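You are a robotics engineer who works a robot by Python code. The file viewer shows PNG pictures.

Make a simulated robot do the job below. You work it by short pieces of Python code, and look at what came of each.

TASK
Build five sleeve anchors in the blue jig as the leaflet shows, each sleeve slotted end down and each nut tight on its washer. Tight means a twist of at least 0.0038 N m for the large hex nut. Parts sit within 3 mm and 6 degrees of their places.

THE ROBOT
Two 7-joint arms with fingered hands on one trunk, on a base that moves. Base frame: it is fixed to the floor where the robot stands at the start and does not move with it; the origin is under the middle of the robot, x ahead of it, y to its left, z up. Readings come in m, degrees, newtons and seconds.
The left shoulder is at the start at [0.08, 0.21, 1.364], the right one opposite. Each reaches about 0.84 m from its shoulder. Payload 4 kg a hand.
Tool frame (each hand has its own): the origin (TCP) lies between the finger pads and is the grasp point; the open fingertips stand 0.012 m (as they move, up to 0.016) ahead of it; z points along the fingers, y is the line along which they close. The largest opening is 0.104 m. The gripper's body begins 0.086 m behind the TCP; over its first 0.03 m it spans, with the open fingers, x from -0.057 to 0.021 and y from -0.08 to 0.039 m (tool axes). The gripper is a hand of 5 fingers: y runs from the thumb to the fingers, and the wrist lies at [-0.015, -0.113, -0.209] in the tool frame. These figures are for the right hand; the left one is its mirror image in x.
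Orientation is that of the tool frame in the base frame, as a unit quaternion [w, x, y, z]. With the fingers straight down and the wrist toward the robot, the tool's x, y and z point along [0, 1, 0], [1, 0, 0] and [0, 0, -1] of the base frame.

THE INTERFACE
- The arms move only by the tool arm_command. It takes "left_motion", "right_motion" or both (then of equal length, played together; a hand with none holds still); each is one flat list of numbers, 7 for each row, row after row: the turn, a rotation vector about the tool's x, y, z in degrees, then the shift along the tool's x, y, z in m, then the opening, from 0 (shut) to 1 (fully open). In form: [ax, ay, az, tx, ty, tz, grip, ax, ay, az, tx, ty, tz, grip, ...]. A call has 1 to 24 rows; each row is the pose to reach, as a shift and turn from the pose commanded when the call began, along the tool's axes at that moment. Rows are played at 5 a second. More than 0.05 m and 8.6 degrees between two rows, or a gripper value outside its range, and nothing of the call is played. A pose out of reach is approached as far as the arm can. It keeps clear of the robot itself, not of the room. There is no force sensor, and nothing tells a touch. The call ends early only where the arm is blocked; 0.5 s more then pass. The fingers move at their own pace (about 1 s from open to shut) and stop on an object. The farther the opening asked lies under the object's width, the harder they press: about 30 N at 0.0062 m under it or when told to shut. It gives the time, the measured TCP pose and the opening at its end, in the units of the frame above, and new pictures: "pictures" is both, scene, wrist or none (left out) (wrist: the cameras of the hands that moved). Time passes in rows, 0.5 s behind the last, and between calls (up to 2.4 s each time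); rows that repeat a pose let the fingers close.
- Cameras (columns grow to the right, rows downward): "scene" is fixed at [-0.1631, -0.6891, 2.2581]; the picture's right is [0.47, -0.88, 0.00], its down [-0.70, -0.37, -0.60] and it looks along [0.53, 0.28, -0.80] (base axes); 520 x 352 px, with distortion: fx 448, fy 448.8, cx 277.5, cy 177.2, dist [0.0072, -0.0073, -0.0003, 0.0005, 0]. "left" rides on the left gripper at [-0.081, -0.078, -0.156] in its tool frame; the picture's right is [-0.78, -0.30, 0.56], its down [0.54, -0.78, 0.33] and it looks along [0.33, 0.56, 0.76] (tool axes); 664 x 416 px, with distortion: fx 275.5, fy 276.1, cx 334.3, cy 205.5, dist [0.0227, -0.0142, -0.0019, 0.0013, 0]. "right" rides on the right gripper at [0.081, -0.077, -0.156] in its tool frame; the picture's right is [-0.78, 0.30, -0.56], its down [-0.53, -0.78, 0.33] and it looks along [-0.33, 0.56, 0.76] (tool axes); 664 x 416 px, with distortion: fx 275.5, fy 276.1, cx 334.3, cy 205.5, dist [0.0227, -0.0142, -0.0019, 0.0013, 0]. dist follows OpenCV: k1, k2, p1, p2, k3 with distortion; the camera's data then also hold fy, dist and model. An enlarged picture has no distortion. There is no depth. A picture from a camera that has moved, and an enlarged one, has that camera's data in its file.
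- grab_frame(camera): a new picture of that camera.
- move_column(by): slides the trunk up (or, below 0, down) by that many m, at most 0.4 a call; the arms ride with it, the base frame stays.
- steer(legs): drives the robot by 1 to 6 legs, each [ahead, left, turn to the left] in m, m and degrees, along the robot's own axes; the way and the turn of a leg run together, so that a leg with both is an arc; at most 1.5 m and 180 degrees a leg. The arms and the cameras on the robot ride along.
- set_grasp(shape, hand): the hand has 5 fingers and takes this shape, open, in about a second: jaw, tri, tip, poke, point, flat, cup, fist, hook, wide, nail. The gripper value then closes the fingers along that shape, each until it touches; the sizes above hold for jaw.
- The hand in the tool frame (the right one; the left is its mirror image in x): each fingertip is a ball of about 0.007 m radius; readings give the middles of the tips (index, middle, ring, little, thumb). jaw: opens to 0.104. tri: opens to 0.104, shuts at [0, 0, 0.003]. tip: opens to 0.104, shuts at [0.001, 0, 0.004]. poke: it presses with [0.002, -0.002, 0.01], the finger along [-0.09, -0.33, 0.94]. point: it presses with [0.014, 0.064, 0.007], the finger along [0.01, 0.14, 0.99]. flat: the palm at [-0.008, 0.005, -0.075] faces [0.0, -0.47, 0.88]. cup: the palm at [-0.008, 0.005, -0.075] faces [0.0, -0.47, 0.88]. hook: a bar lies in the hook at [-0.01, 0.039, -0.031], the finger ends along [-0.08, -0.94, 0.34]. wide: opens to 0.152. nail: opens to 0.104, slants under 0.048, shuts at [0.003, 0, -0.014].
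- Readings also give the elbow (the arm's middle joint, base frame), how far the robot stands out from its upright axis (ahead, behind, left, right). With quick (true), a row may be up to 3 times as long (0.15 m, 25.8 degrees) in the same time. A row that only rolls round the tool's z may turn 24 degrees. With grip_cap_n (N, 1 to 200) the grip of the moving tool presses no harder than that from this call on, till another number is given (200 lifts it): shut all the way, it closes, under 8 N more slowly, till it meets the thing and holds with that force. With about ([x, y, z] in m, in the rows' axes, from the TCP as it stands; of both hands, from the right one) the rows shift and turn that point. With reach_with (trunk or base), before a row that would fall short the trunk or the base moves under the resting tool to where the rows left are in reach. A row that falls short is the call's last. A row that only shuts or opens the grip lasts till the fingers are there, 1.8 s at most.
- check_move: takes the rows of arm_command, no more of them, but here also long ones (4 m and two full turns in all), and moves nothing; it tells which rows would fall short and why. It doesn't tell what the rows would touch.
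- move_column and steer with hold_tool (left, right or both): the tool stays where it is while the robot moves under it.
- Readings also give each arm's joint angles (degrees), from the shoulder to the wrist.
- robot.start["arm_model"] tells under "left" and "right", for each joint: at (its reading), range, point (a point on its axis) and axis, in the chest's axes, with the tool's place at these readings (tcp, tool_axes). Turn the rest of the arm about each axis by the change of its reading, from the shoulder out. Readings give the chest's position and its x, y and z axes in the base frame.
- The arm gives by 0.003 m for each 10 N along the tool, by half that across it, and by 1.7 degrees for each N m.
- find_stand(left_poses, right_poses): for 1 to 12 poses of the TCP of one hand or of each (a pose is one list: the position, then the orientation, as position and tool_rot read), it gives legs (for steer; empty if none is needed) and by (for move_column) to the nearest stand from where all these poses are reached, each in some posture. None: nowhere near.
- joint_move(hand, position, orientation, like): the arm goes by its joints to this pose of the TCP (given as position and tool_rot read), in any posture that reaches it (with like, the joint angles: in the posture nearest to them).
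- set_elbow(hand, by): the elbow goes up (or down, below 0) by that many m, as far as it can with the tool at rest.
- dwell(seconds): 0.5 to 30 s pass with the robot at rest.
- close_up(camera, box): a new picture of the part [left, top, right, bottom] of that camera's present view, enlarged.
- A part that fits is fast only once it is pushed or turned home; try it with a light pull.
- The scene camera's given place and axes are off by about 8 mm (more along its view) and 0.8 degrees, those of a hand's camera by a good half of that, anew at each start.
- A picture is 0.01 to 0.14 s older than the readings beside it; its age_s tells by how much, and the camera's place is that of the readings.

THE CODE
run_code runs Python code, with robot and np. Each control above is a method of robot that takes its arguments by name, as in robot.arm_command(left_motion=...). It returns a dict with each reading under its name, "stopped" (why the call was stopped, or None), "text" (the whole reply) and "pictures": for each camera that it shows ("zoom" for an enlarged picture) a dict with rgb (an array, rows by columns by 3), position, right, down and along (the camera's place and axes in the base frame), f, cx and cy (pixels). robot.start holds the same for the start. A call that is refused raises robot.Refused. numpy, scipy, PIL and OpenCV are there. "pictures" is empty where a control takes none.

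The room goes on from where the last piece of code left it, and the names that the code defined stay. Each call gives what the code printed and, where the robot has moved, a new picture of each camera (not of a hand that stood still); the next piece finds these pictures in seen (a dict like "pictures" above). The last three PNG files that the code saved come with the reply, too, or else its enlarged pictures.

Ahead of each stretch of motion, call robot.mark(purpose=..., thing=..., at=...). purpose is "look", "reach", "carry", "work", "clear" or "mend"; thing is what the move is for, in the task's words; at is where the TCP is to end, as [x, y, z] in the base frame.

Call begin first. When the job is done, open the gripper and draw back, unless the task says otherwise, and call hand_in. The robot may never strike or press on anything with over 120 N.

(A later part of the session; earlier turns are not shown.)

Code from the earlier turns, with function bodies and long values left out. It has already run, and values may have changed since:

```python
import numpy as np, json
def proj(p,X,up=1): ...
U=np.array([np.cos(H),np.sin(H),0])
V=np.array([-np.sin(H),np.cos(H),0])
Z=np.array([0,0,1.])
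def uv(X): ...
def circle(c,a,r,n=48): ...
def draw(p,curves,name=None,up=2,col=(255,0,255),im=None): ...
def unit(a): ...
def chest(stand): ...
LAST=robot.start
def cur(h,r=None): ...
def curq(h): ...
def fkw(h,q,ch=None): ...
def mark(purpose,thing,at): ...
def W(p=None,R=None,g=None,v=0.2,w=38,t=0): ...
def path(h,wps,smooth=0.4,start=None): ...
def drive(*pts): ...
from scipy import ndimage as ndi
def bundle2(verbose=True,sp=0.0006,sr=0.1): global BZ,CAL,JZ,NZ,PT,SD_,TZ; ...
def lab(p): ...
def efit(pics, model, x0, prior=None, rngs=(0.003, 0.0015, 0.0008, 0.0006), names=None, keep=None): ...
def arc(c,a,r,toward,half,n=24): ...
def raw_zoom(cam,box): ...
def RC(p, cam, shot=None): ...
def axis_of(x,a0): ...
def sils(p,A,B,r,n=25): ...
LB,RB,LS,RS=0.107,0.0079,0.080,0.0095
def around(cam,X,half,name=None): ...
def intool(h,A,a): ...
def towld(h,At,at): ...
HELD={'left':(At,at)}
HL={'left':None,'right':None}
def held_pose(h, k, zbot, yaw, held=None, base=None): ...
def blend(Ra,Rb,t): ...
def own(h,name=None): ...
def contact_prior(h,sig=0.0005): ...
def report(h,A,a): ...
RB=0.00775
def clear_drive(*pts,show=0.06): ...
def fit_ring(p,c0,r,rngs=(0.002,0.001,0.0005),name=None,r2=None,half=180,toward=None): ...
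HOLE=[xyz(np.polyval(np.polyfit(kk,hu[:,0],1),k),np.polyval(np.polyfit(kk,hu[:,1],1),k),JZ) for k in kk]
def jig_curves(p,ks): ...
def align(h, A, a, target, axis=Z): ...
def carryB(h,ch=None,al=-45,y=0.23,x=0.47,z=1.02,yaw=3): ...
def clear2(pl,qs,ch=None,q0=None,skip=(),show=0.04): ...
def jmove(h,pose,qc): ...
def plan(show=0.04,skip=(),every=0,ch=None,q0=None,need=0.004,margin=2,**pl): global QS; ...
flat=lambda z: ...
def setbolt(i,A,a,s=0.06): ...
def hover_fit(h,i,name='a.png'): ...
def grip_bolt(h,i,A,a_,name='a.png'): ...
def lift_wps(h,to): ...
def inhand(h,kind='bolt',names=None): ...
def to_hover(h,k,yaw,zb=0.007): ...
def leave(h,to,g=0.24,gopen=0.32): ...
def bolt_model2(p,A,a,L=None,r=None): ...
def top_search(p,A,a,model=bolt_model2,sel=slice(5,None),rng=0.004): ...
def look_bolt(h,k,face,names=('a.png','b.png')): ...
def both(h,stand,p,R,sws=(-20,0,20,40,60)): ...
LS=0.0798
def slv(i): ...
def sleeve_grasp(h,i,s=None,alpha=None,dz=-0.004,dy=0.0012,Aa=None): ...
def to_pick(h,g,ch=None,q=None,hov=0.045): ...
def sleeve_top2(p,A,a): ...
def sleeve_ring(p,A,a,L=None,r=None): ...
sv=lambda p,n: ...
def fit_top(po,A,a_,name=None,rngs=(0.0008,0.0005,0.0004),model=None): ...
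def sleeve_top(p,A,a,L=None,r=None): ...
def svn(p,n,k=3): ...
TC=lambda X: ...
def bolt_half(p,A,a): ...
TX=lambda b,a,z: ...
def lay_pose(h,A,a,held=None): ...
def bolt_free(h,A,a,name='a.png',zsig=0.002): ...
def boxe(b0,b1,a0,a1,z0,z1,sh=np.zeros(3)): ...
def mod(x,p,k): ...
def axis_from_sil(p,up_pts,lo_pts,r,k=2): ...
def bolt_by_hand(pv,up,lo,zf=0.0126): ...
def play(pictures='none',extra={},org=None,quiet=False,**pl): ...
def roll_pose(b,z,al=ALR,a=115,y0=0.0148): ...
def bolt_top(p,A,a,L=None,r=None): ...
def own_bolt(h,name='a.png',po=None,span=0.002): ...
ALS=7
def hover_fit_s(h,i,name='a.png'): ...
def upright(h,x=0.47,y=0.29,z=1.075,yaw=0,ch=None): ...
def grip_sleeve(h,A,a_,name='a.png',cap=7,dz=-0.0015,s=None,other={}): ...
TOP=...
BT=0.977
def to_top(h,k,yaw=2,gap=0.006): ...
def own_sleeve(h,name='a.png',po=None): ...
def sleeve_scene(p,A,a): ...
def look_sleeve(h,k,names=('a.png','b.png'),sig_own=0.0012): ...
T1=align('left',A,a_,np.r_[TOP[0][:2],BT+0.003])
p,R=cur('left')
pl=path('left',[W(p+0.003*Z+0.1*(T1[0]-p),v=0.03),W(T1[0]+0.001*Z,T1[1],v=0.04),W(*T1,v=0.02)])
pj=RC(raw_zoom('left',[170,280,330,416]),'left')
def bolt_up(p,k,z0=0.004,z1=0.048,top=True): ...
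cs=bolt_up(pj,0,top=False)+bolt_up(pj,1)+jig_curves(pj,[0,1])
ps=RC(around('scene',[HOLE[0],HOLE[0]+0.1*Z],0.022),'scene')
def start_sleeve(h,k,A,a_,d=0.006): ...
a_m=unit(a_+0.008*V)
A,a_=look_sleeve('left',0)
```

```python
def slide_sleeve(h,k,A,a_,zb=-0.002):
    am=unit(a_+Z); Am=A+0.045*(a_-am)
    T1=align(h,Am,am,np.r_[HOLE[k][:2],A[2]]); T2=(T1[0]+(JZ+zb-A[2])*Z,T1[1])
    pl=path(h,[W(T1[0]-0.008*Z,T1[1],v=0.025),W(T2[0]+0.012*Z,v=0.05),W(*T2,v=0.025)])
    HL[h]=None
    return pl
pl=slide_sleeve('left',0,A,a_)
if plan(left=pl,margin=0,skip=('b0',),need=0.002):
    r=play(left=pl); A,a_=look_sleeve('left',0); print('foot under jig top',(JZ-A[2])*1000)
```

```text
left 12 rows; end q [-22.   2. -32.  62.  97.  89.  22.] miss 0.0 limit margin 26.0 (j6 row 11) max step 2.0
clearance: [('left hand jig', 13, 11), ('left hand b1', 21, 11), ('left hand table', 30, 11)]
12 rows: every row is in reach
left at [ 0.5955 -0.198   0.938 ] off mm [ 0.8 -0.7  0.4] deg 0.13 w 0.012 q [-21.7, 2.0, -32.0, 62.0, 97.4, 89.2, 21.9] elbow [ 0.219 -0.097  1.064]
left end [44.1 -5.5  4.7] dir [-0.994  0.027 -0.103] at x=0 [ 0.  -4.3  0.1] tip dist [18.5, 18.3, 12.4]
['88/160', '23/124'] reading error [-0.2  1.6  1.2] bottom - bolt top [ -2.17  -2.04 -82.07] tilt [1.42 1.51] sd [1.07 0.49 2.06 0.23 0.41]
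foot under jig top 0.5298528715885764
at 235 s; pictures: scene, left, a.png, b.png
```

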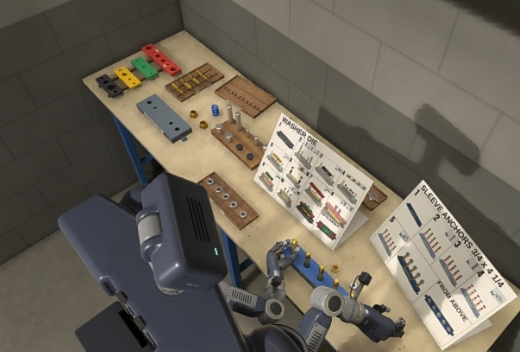

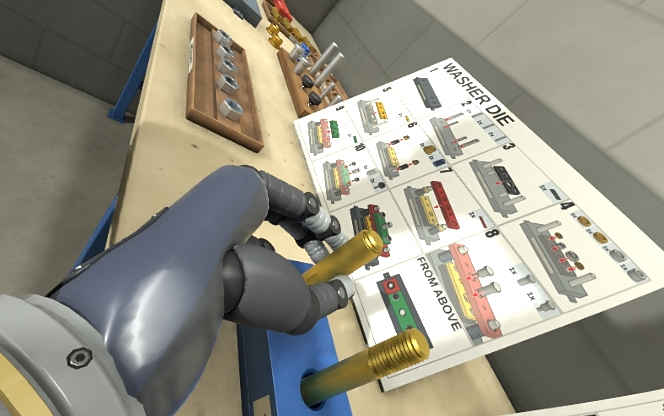

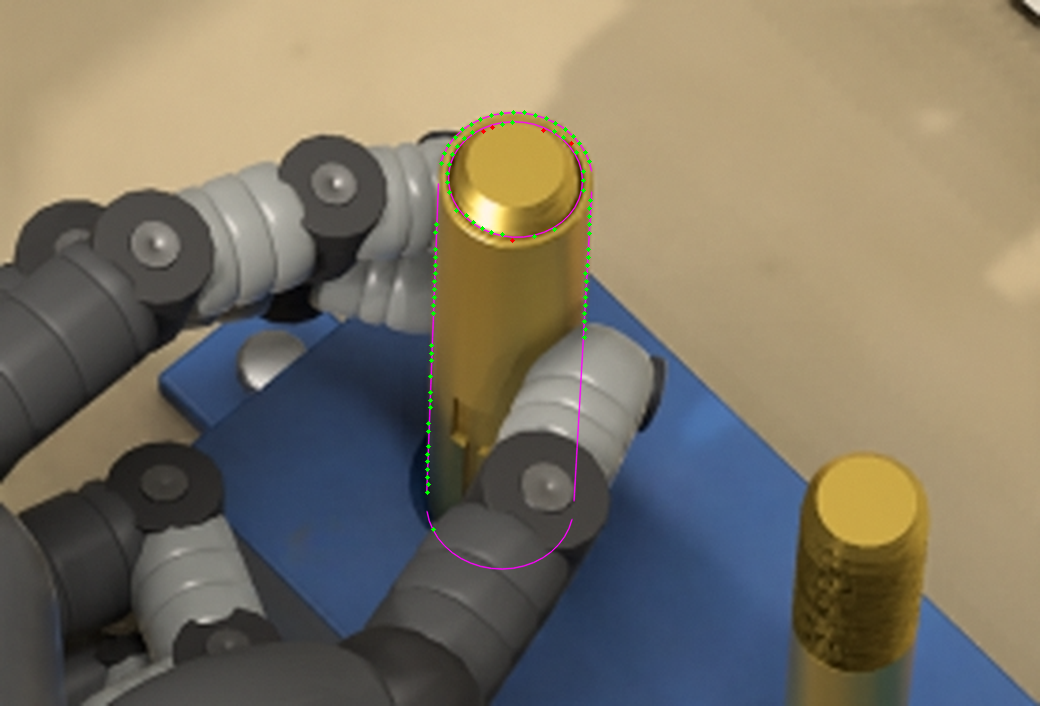

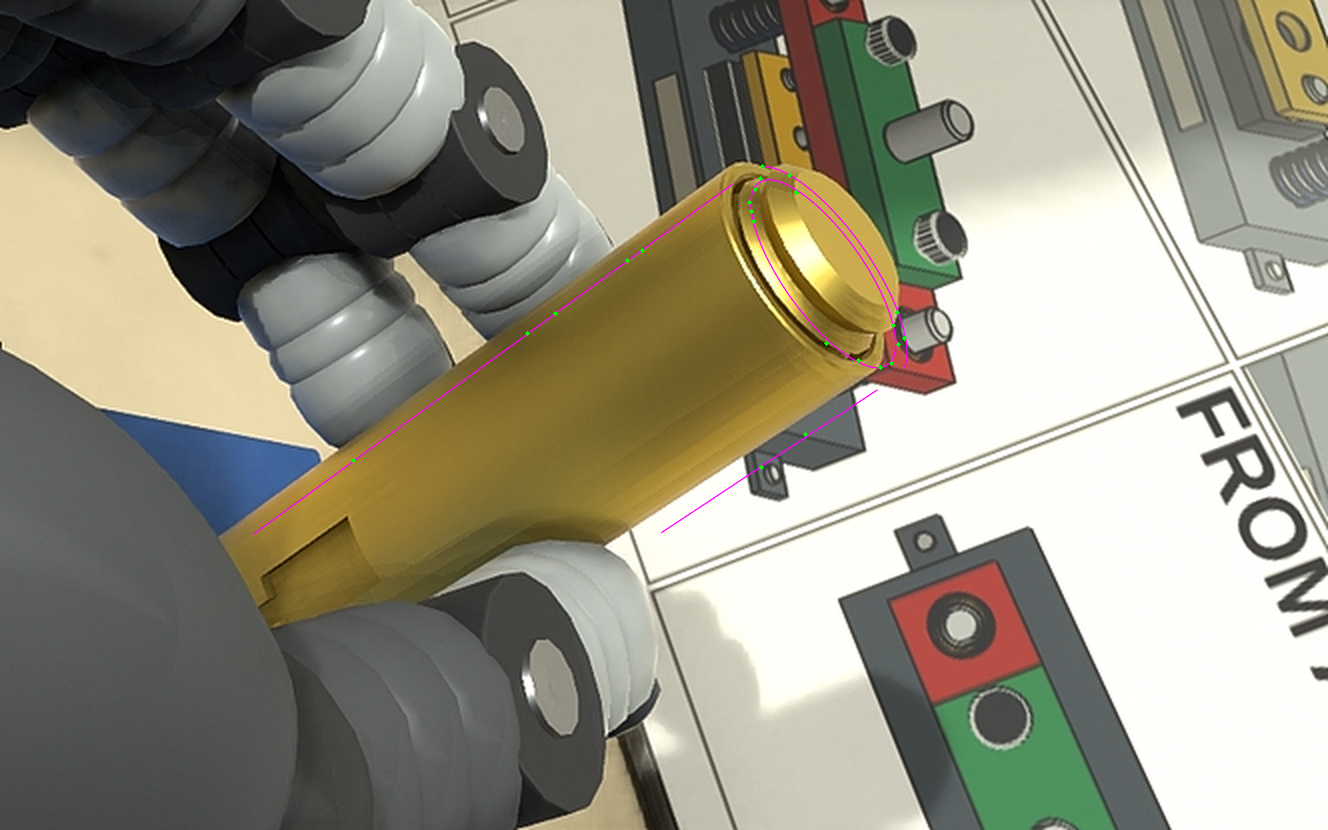

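```python
def leave2(h,to,down=0.0,g=0.25,gopen=0.33):
    p,R=cur(h); p=p-down*Z; w=[W(p,v=0.025),W(t=0.2)] if down else []
    return w+[W(p+0.001*Z,g=gopen,t=0.6),W(t=0.1),W(p-0.04*U+0.018*Z,v=0.09),W(p-0.075*U+0.08*Z+0.1*((to[0]-p)@V)*V,blend(R,to[1],0.15),v=0.16),W(*to,g)]
HL['left']=None; to=carryB('left',y=0.26,z=1.03)
pl=path('left',leave2('left',to,0.010))
if plan(left=pl,margin=0,skip=('b0',),need=0.002):
    mark('clear','sleeve',to[0]); r=play(left=pl)
    ps=RC(around('scene',[HOLE[0],HOLE[0]+0.085*Z],0.02),'scene'); draw(ps,[circle(np.r_[TOP[0][:2],BT],Z,0.0063),circle(np.r_[HOLE[0][:2],0.959],Z,0.0095),circle(HOLE[0],Z,0.0116)],'a.png')
```

```text
left 18 rows; end q [ -7.  -2.  -9. 108. 130.  81. -58.] miss 0.0 limit margin 23.0 (j6 row 10) max step 15.0
clearance: [('left hand jig', 6, 3), ('left hand b1', 14, 6), ('left hand table', 21, 3)]
18 rows: every row is in reach
left at [ 0.6124 -0.0574  1.0286] off mm [-1.5 -0.4 -1.4] deg 0.47 w 0.0282 q [-6.1, -3.4, -10.2, 109.1, 129.6, 80.0, -57.6] elbow [ 0.187 -0.097  1.064]
at 240 s; pictures: scene, left, a.png
```

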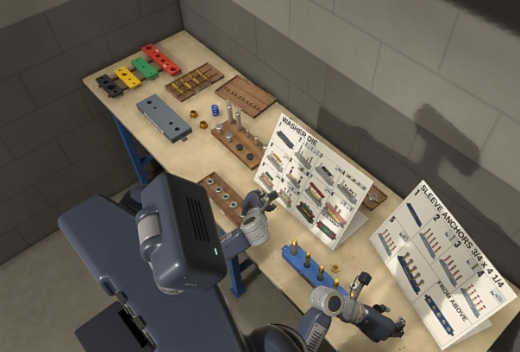

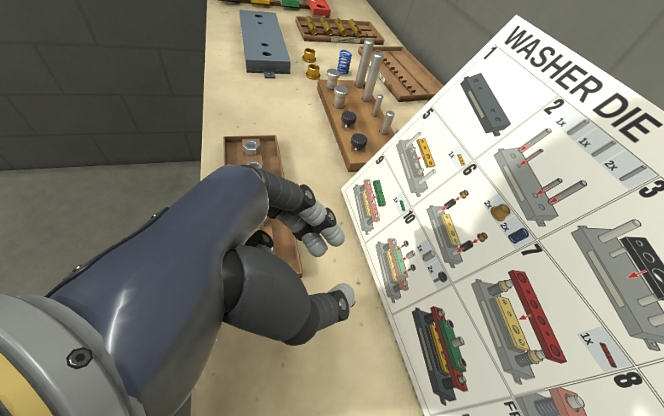

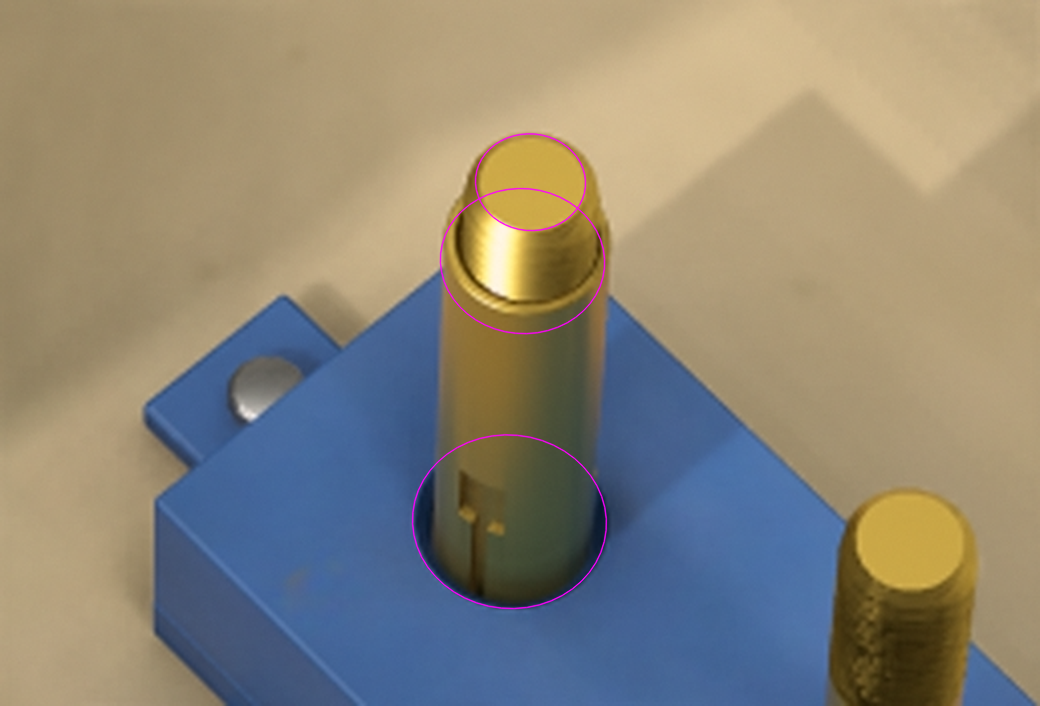

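```python
svn(raw_zoom('right',[125,85,245,185]),'a.png',2); svn(raw_zoom('right',[50,265,230,416]),'b.png',2)
def sleeve_top_z(k,name=None):
    pk=RC(around('scene',[HOLE[k]+0.04*Z,HOLE[k]+0.085*Z],0.016),'scene')
    c,info=fit_ring(pk,np.r_[TOP[k][:2],BT],0.0062,rngs=(0.0015,0.0008,0.0005)); TOP[k]=c; best=None
    for z in np.arange(0.956,0.972,0.002):
        f=lambda x,p,k_:[arc(np.r_[c[:2]+x[:2],z+x[2]],Z,0.0083,p['position']-c,80,30)]+sils(p,np.r_[c[:2]+x[:2],z-0.025],np.r_[c[:2]+x[:2],z-0.003],RS,14)
        x,info,sd=efit([pk],f,[0,0,0],prior=lambda x:x[:2]/0.0003,rngs=(0.0008,0.0004)); n=int(info[0].split('/')[0])
        if best is None or n>best[0]: best=(n,z+x[2],f(x,pk,0))
    if name: draw(pk,best[2]+[circle(c,Z,0.0062)],name)
    print(k,'top offset',(uv(c-HOLE[k])*1000).round(1),'bolt shows mm',round((BT-best[1])*1000,1),best[0])
sleeve_top_z(0,'c.png')
```

```text
0 top offset [ 0.6 -0.4 81.5] bolt shows mm 13.9 45
at 240 s; pictures: a.png, b.png, c.png
```

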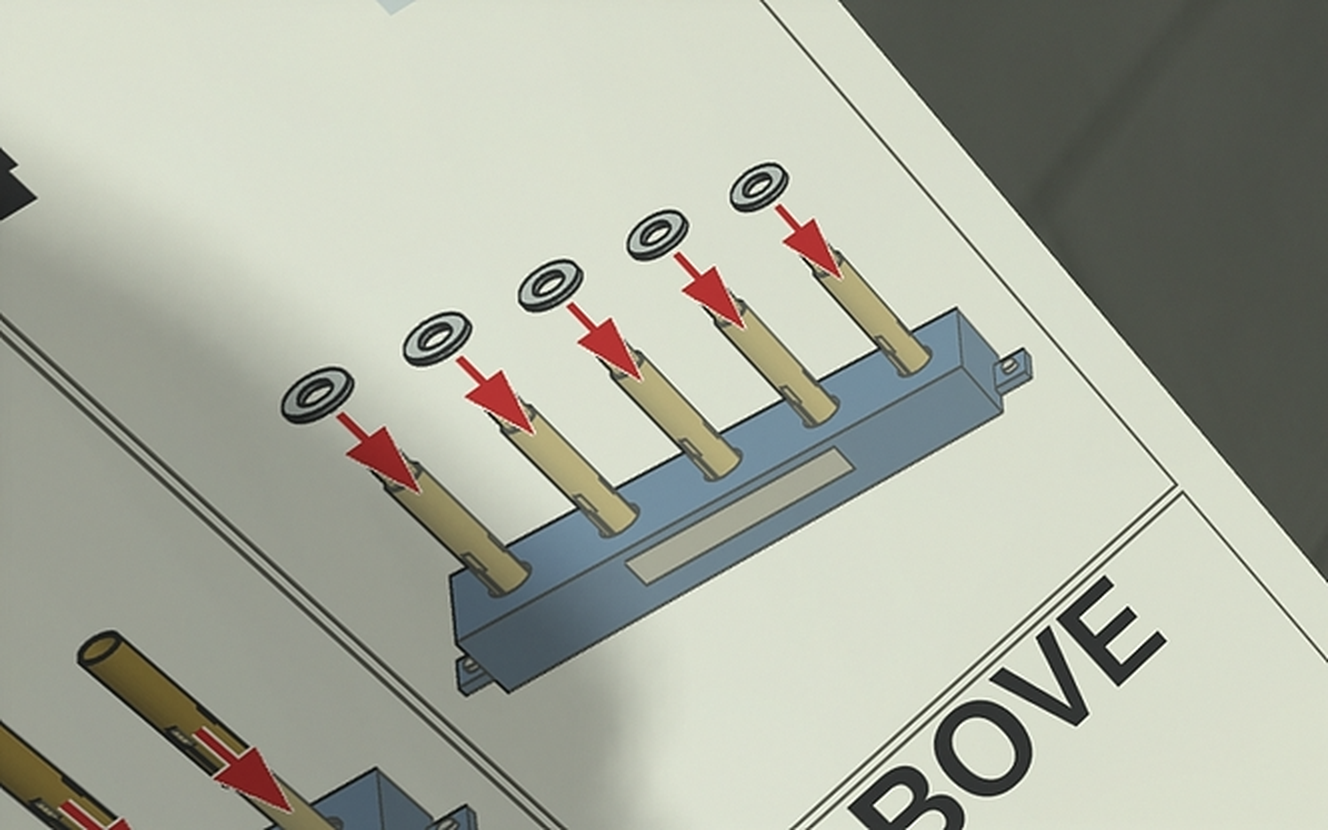

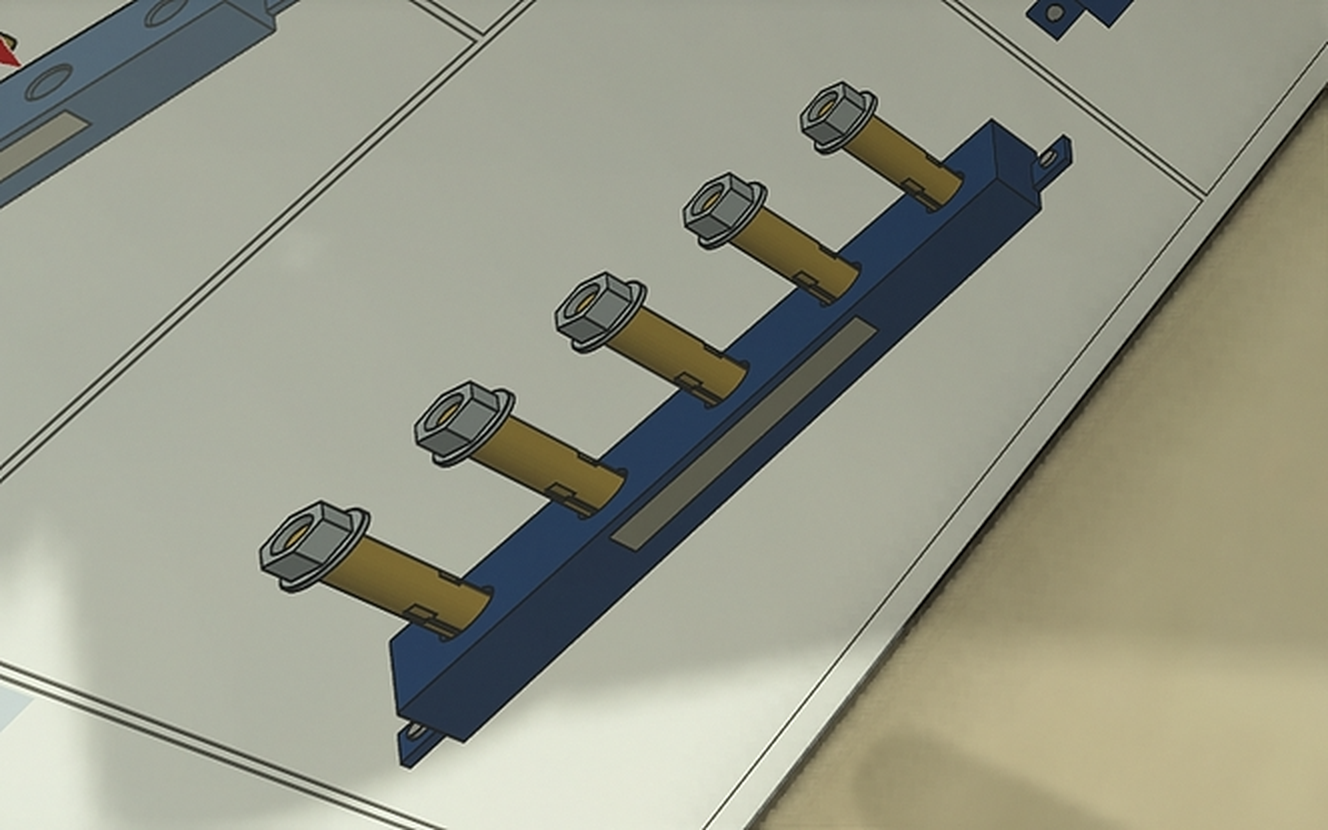

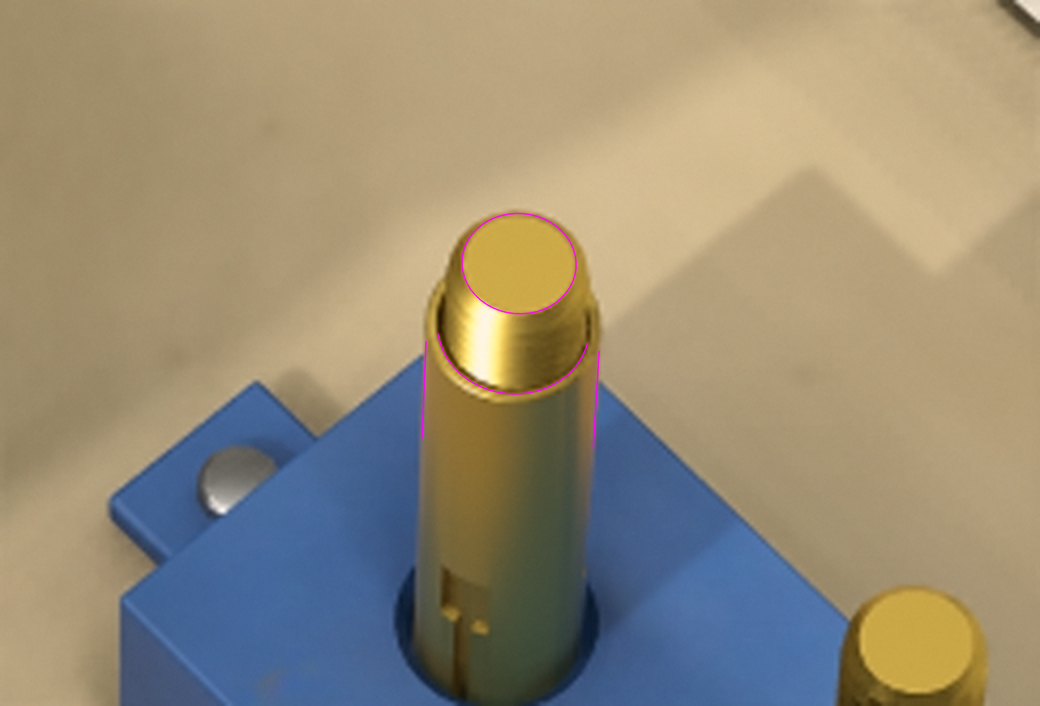

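```python
SSL=0.045
gR=sleeve_grasp('right',3,dz=-0.001); gL=sleeve_grasp('left',2,dz=-0.001)
st=(0.42,0.735,0); ch=chest((*st,1.364))
plR=path('right',to_pick('right',gR,ch,curq('right'))+[W(*gR,v=0.05)],start=(*fkw('right',curq('right'),ch),0.25))
plL=path('left',[W(*carryB('left',ch,y=0.30,z=1.03))],start=(*fkw('left',curq('left'),ch),0.25))
ok=plan(right=plR,left=plL,ch=ch,margin=2)
if ok and clear_drive((0.17,0.40,0),st)>0.02:
    mark('reach','sleeve',gR[0]); r=drive((0.17,0.40,0),st)
    plR=path('right',to_pick('right',gR)); plL=path('left',[W(*carryB('left',y=0.30,z=1.03),t=1.0)])
    if plan(right=plR,left=plL,margin=0):
        r=play(right=plR,left=plL); A,a_=hover_fit_s('right',3)
```

```text
right 20 rows; end q [ -35.   22.   -8.   66.  152.   66. -134.] miss 0.0 limit margin 11.0 (j5 row 14) max step 7.0
left 3 rows; end q [ -2.  -4.  -5. 110. 133.  74. -64.] miss 0.0 limit margin 31.0 (j5 row 2) max step 3.0
clearance: [('right hand table', 10, 19), ('L wrist R wrist', 26, 14)]
drive clearance: [('right hand b4', 36), ('right hand b3', 37), ('right hand posts', 37), ('right hand b2', 37), ('right hand b0', 39), ('right hand b1', 40), ('base leg 1', 50)]
stand (array([0.4194, 0.7335, 1.3634]), np.float64(0.4221305217028564), [0.6422, 0.5492, -19.4])
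right 15 rows; end q [ -35.   23.   -8.   74.  154.   73. -138.] miss 0.0 limit margin 10.0 (j5 row 14) max step 7.0
left 7 rows; end q [ -2.  -4.  -5. 110. 133.  74. -64.] miss 0.0 limit margin 31.0 (j5 row 6) max step 1.0
clearance: [('L wrist R wrist', 26, 14)]
15 rows: every row is in reach
right at [0.9115 0.7743 0.9295] off mm [-0.2  0.4  2.2] deg 0.2 w 0.0258 q [-34.3, 23.3, -9.1, 73.9, 153.5, 73.8, -137.2] elbow [0.584 0.578 1.078]
left at [0.8866 1.0361 1.0305] off mm [-0.5 -0.8  0.5] deg 0.31 w 0.0282 q [-1.9, -4.7, -5.3, 110.5, 133.7, 73.5, -63.8] elbow [0.452 0.943 1.069]
own camera sees it off by [ 5.2 -0.6  1.3] [-0.014  1.     0.   ] ['89/89']
at 251 s; pictures: scene, right, left, a.png
```

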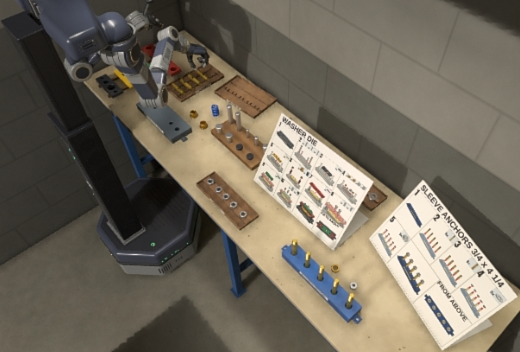

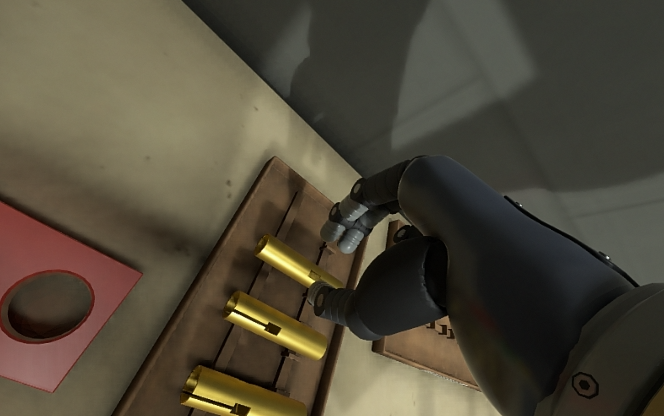

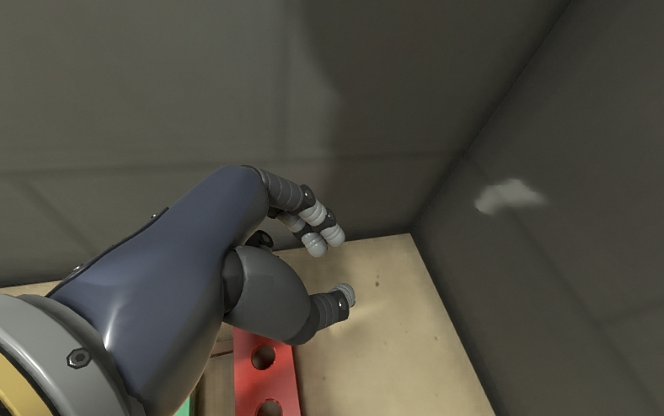

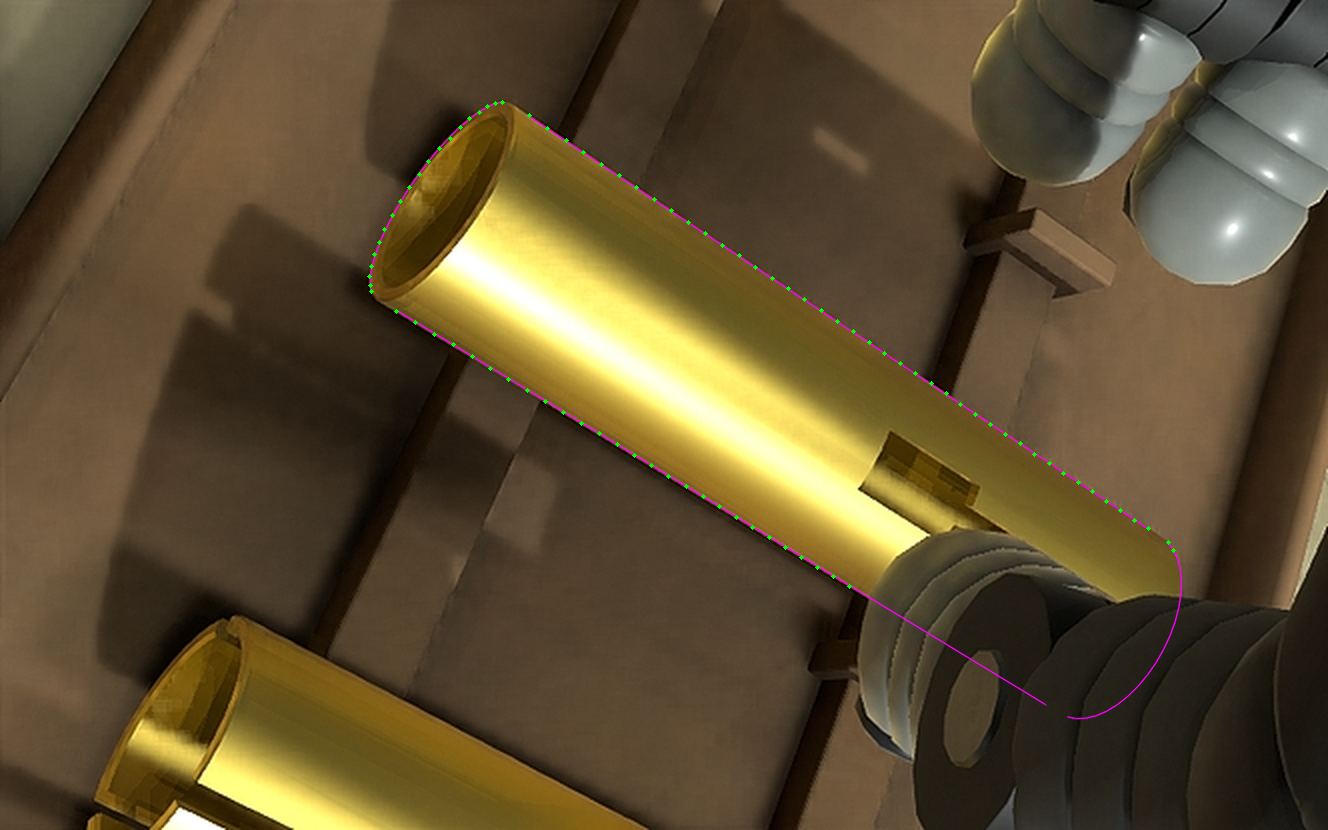

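```python
def grip_sleeve(h,A,a_,name='a.png',cap=7,dz=-0.001,s=None,other={}):
    s=s or SSL; c=A+s*a_; a_=unit(a_*[1,1,0]); A=c-s*a_
    g=sleeve_grasp(h,None,s=s,Aa=(A,a_),dz=dz)
    pl=path(h,[W(g[0]+0.022*Z,g[1],v=0.06),W(g[0]+0.012*Z,v=0.05),W(*g,v=0.035),W(t=0.2)]); pl+=[(*g,0.0)]
    assert plan(**{h:pl},**other,margin=0,need=0.002)
    r=play(**{h:pl},**other,extra=dict(grip_cap_n=cap)); print(r[h+'_fingertips'])
    HELD[h]=intool(h,A,a_); HL[h]=(*HELD[h],LS,0.0095); return own_sleeve(h,name)
def lift_up(h,to):
    p,R=cur(h); return [W(p+0.012*Z,v=0.035),W(p+0.04*Z,v=0.09),W(p+0.11*Z+0.2*(to[0]-p)*[1,1,0],blend(R,to[1],0.3),v=0.15,w=42),W(*to,w=42)]
def good_seat(h):
    At,at=HELD[h]; z0=(At-at*At[0]/at[0])[2]; return -0.002<z0<0.0045 and LAST[h+'_grip_width']>0.008
grip_sleeve('right',A,a_,'b.png')
if good_seat('right'):
    plR=path('right',lift_up('right',upright('right',y=0.29,z=1.07)))
    plL=path('left',[W(t=2.0)]+to_pick('left',gL))
    if plan(right=plR,left=plL,margin=0,skip=(('held','table'),)):
        mark('reach','sleeve',gL[0]); r=play(right=plR,left=plL); A,a_=hover_fit_s('left',2); own_sleeve('right','c.png')
```

```text
right 9 rows; end q [ -34.   23.   -9.   66.  152.   66. -134.] miss 0.0 limit margin 10.0 (j5 row 0) max step 2.0
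clearance: [('right hand table', 11, 8), ('L wrist R wrist', 28, 0)]
9 rows: every row is in reach
right at [0.9163 0.7726 0.8803] off mm [-0.7 -0.7 -3.3] deg 0.16 w 0.0157 q [-34.0, 23.1, -9.1, 65.4, 152.1, 65.8, -133.1] elbow [0.58  0.577 1.08 ]
[[0.0075, 0.0147, 0.0026], [-0.0096, 0.0132, 0.0037], [-0.0253, -0.0068, -0.0601], [-0.0351, -0.0077, -0.0657], [0.0007, -0.0152, 0.0028]]
['21/124']
right end [-43.3   0.5   4.5] dir [ 0.986 -0.034 -0.165] at x=0 [ 0.  -1.  -2.7] tip dist [17.2, 14.6, 15.3]
at 254 s; pictures: scene, right, b.png
```

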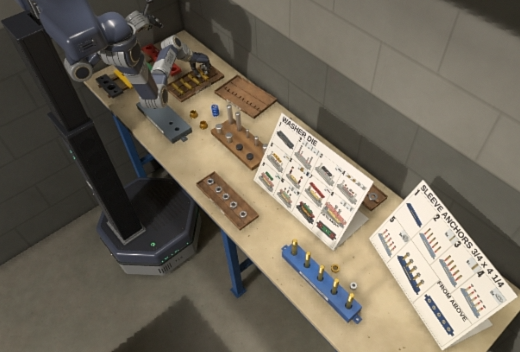

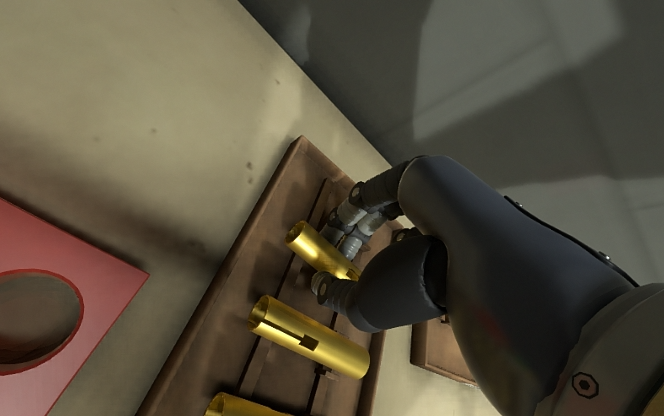

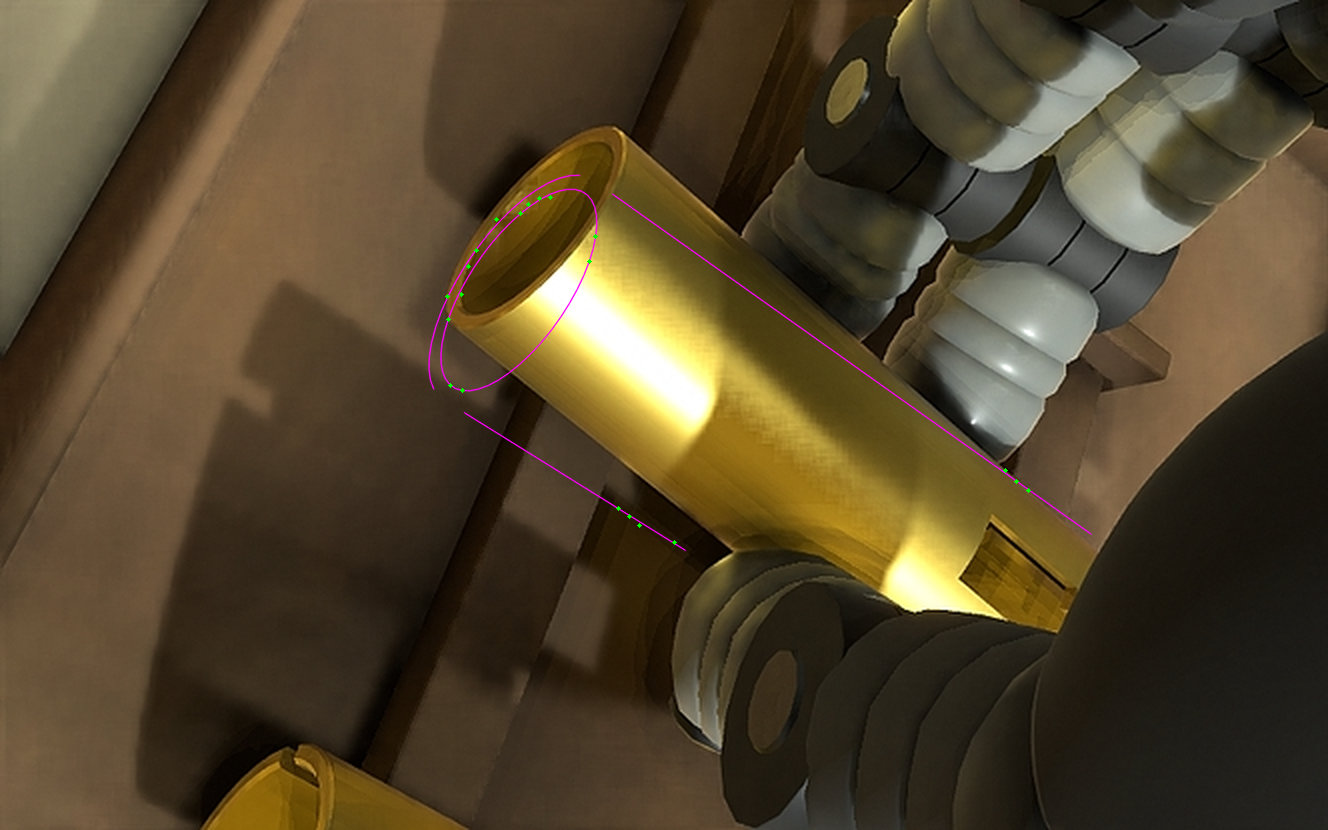

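```python
def own_sleeve(h,name='a.png',po=None,wide=False):
    po=po or own(h); po['hand']=h; A0,a0=towld(h,*HELD[h]); best=None; cp=contact_prior(h,0.0012); e1=unit(np.cross(a0,po['along'])); e2=np.cross(a0,e1)
    def run(A,a_,rngs,name=None):
        pose=lambda x:(A+x[:3]+0.05*(a_-axis_of(x[3:5]*10,a_)),axis_of(x[3:5]*10,a_))
        x,info,sd=efit([po],lambda x,p,k:sleeve_top(p,*pose(x)),np.zeros(5),prior=lambda x:np.r_[x/0.003,cp(*pose(x))],rngs=rngs,names=[name]); return (*pose(x),info)
    # coarse: score of edge strength along the outline
    L=lab(po); G=ndi.gaussian_filter(np.sqrt(np.sqrt(sum(ndi.sobel(L[...,c],0)**2+ndi.sobel(L[...,c],1)**2 for c in range(3)))),1.5); C_=[]
    for d0 in np.arange(-0.003,0.0031,0.0006):
        for d1 in np.arange(-0.12,0.121,0.015):
            for ds in np.arange(-0.003,0.0031,0.001):
                a1=unit(a0+d1*e1); A1=A0+0.045*(a0-a1)+d0*e1+ds*a0; q=proj(po,np.vstack(sleeve_top(po,A1,a1))); C_.append((ndi.map_coordinates(G,[q[:,1],q[:,0]],order=1).mean(),A1,a1))
    C_.sort(key=lambda t:-t[0])
    for s_,A1,a1 in C_[:4]:
        for d2 in (-0.04,0,0.04):
            a2=unit(a1+d2*e2); A,a_,info=run(A1+LS*(a1-a2),a2,(0.001,0.0006,0.0004)); n=int(info[0].split('/')[0])
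            if np.linalg.norm(A+0.045*a_-A0-0.045*a0)<0.006 and (best is None or n>best[0]): best=(n,A,a_)
    assert best and best[0]>70, ('no plausible fit',best)
    A,a_,info=run(*best[1:],(0.0005,0.0003),name); print(info); HELD[h]=report(h,A,a_); HL[h]=(*HELD[h],LS,0.0095); return A,a_
def nominal_sleeve(h):
    s=1 if h=='right' else -1; al=np.radians(ALS); at=np.array([s*np.cos(al),0,-np.sin(al)]); HELD[h]=(np.array([0,-0.001,0.0015])-SSL*at,at)
nominal_sleeve('right'); A,a_=own_sleeve('right','b.png')
```

```text
['100/124']
right end [-43.4  -2.6   4.8] dir [ 0.986  0.078 -0.148] at x=0 [ 0.   0.9 -1.7] tip dist [14.3, 13.7, 16.7]
at 254 s; pictures: b.png
```

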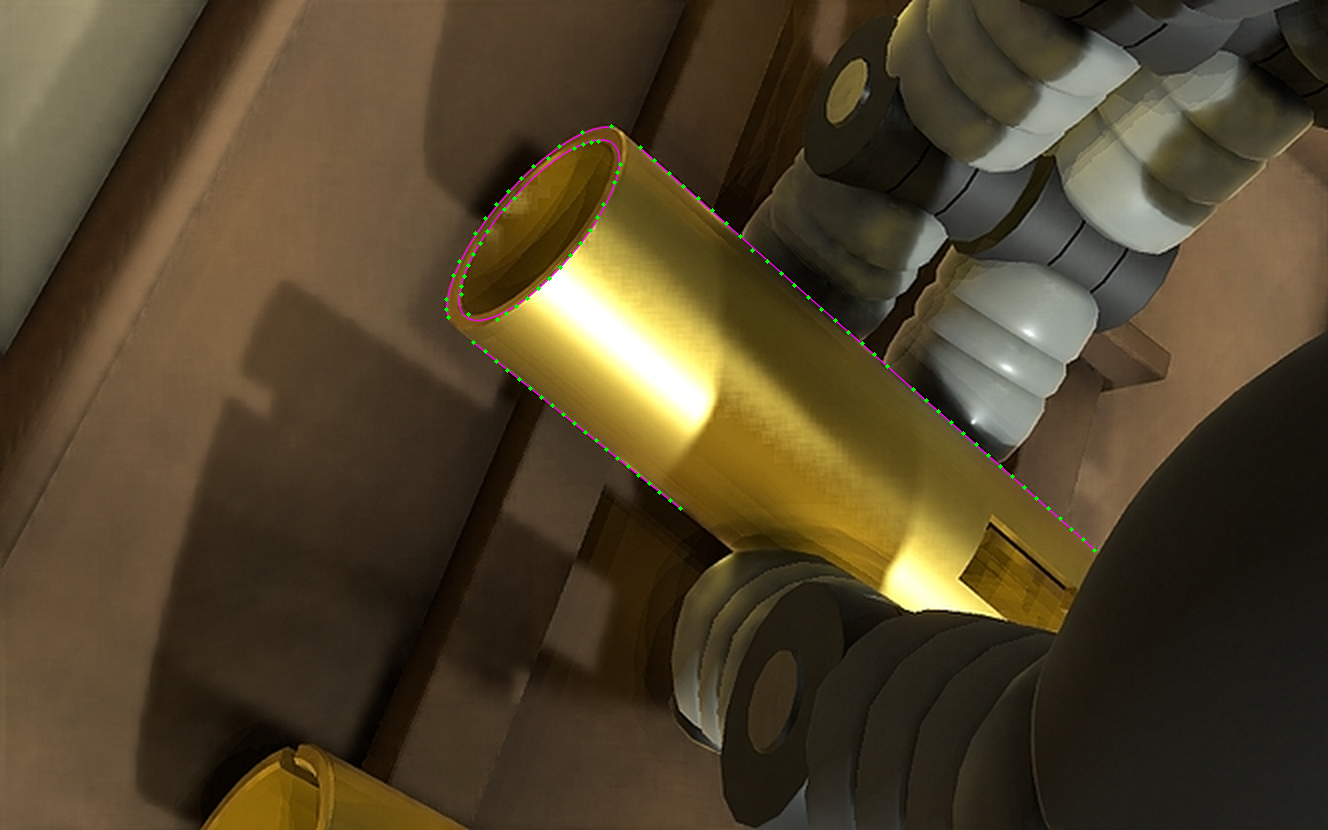

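```python
p,R=cur('right'); mark('carry','sleeve',held_pose('right',4,JZ-0.012,2)[0])
r=play(right=path('right',[W(p+0.012*Z,v=0.035),W(p+0.04*Z,v=0.08)])); print(r['right_fingertips'])
nominal_sleeve('right'); A,a_=own_sleeve('right','b.png')
```

```text
right at [0.9161 0.7741 0.9218] off mm [-0.2  1.4  1.5] deg 0.28 w 0.0151 q [-33.9, 23.8, -8.8, 72.1, 153.6, 72.2, -137.2] elbow [0.585 0.58  1.082]
[[0.0092, 0.0152, 0.004], [-0.0076, 0.0135, 0.0039], [-0.0255, -0.0052, -0.0638], [-0.0369, -0.0063, -0.0699], [0.0001, -0.015, 0.003]]
['103/124']
right end [-44.1  -0.5   7.8] dir [ 0.982  0.055 -0.179] at x=0 [ 0.   2.  -0.3] tip dist [14.0, 12.3, 17.2]
at 256 s; pictures: scene, right, b.png
```

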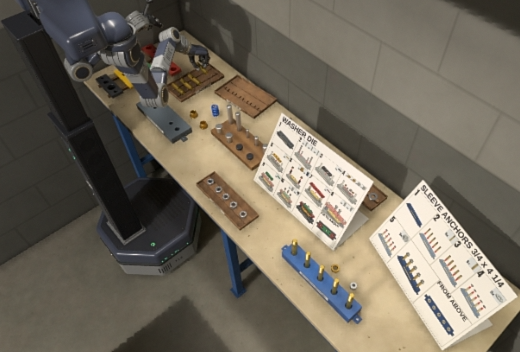

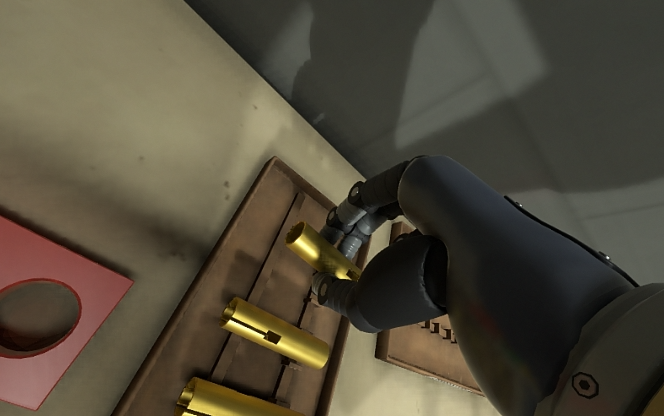

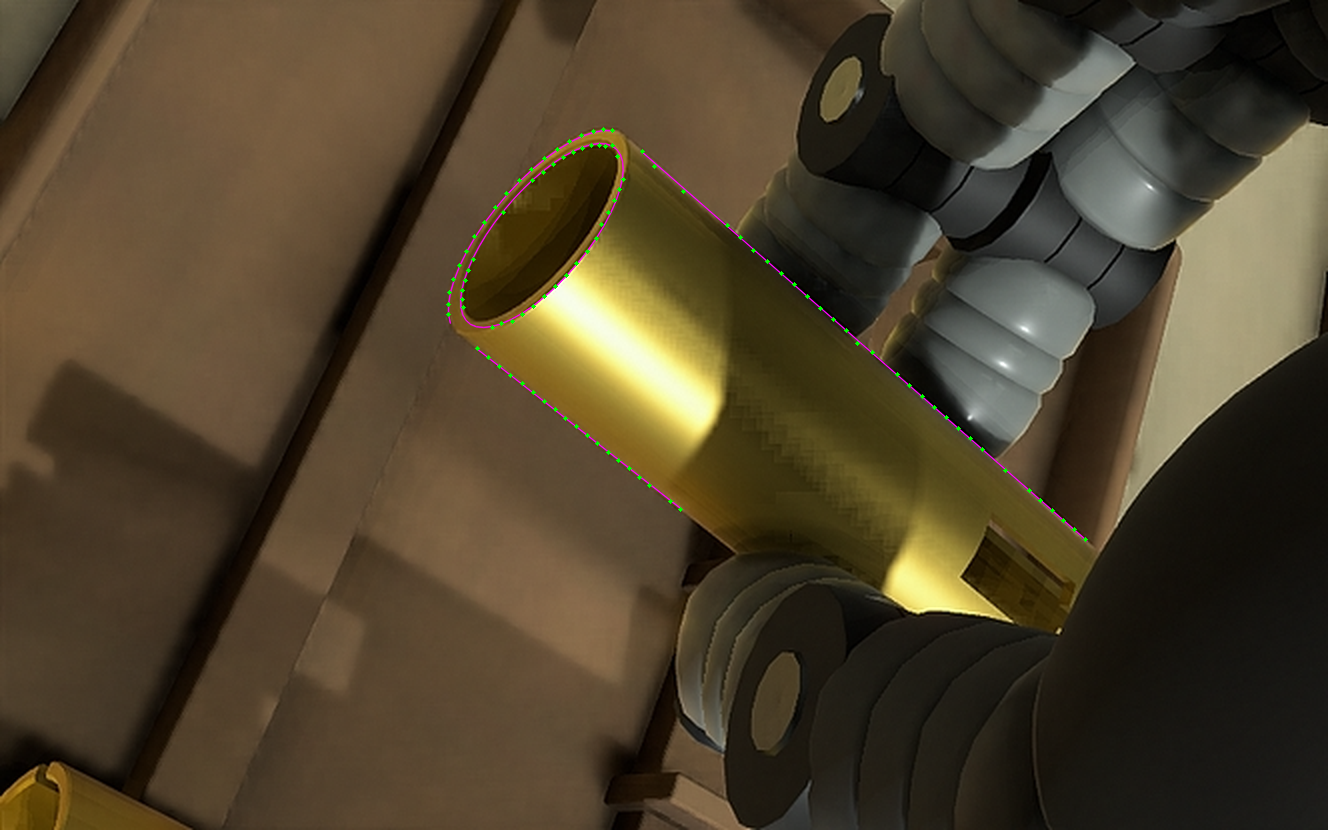

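```python
to=upright('right',y=0.29,z=1.07); p,R=cur('right')
plR=path('right',[W(p+0.07*Z+0.2*(to[0]-p)*[1,1,0],blend(R,to[1],0.3),v=0.15,w=42),W(*to,w=42)])
plL=path('left',[W(t=1.0)]+to_pick('left',gL))
if plan(right=plR,left=plL,margin=0):
    mark('reach','sleeve',gL[0]); r=play(right=plR,left=plL); A,a_=hover_fit_s('left',2); own_sleeve('right','b.png'); print(r['right_fingertips'])
```

```text
right 16 rows; end q [-18. -19.   5. 105.  97.  49.  -9.] miss 0.0 limit margin 11.0 (j5 row 0) max step 12.0
left 20 rows; end q [ -19.   10.  -21.   90.  155.   76. -140.] miss 0.0 limit margin 9.0 (j5 row 19) max step 7.0
clearance: [('L wrist R wrist', 32, 0)]
20 rows: every row is in reach
right at [0.8931 0.4462 1.0695] off mm [ 1.6 -0.7 -0.5] deg 0.27 w 0.0148 q [-18.0, -18.7, 5.5, 105.0, 97.1, 49.7, -9.4] elbow [0.388 0.487 1.089]
left at [0.8651 0.7616 0.9259] off mm [-0.6 -0.1 -1.4] deg 0.28 w 0.0282 q [-19.2, 10.0, -21.1, 90.5, 154.5, 75.9, -139.9] elbow [0.528 0.939 1.068]
own camera sees it off by [-6.6 -0.8 -0. ] [ 0.199 -0.98   0.   ] ['16/27']
['102/124']
right end [-43.8  -4.3   4.6] dir [ 0.988  0.091 -0.128] at x=0 [ 0.  -0.3 -1.1] tip dist [15.9, 15.0, 14.8]
[[0.0092, 0.0152, 0.004], [-0.0076, 0.0135, 0.0039], [-0.0256, -0.0045, -0.0648], [-0.0364, -0.0056, -0.0698], [0.0015, -0.0143, 0.0034]]
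at 261 s; pictures: scene, right, left, a.png, b.png
```

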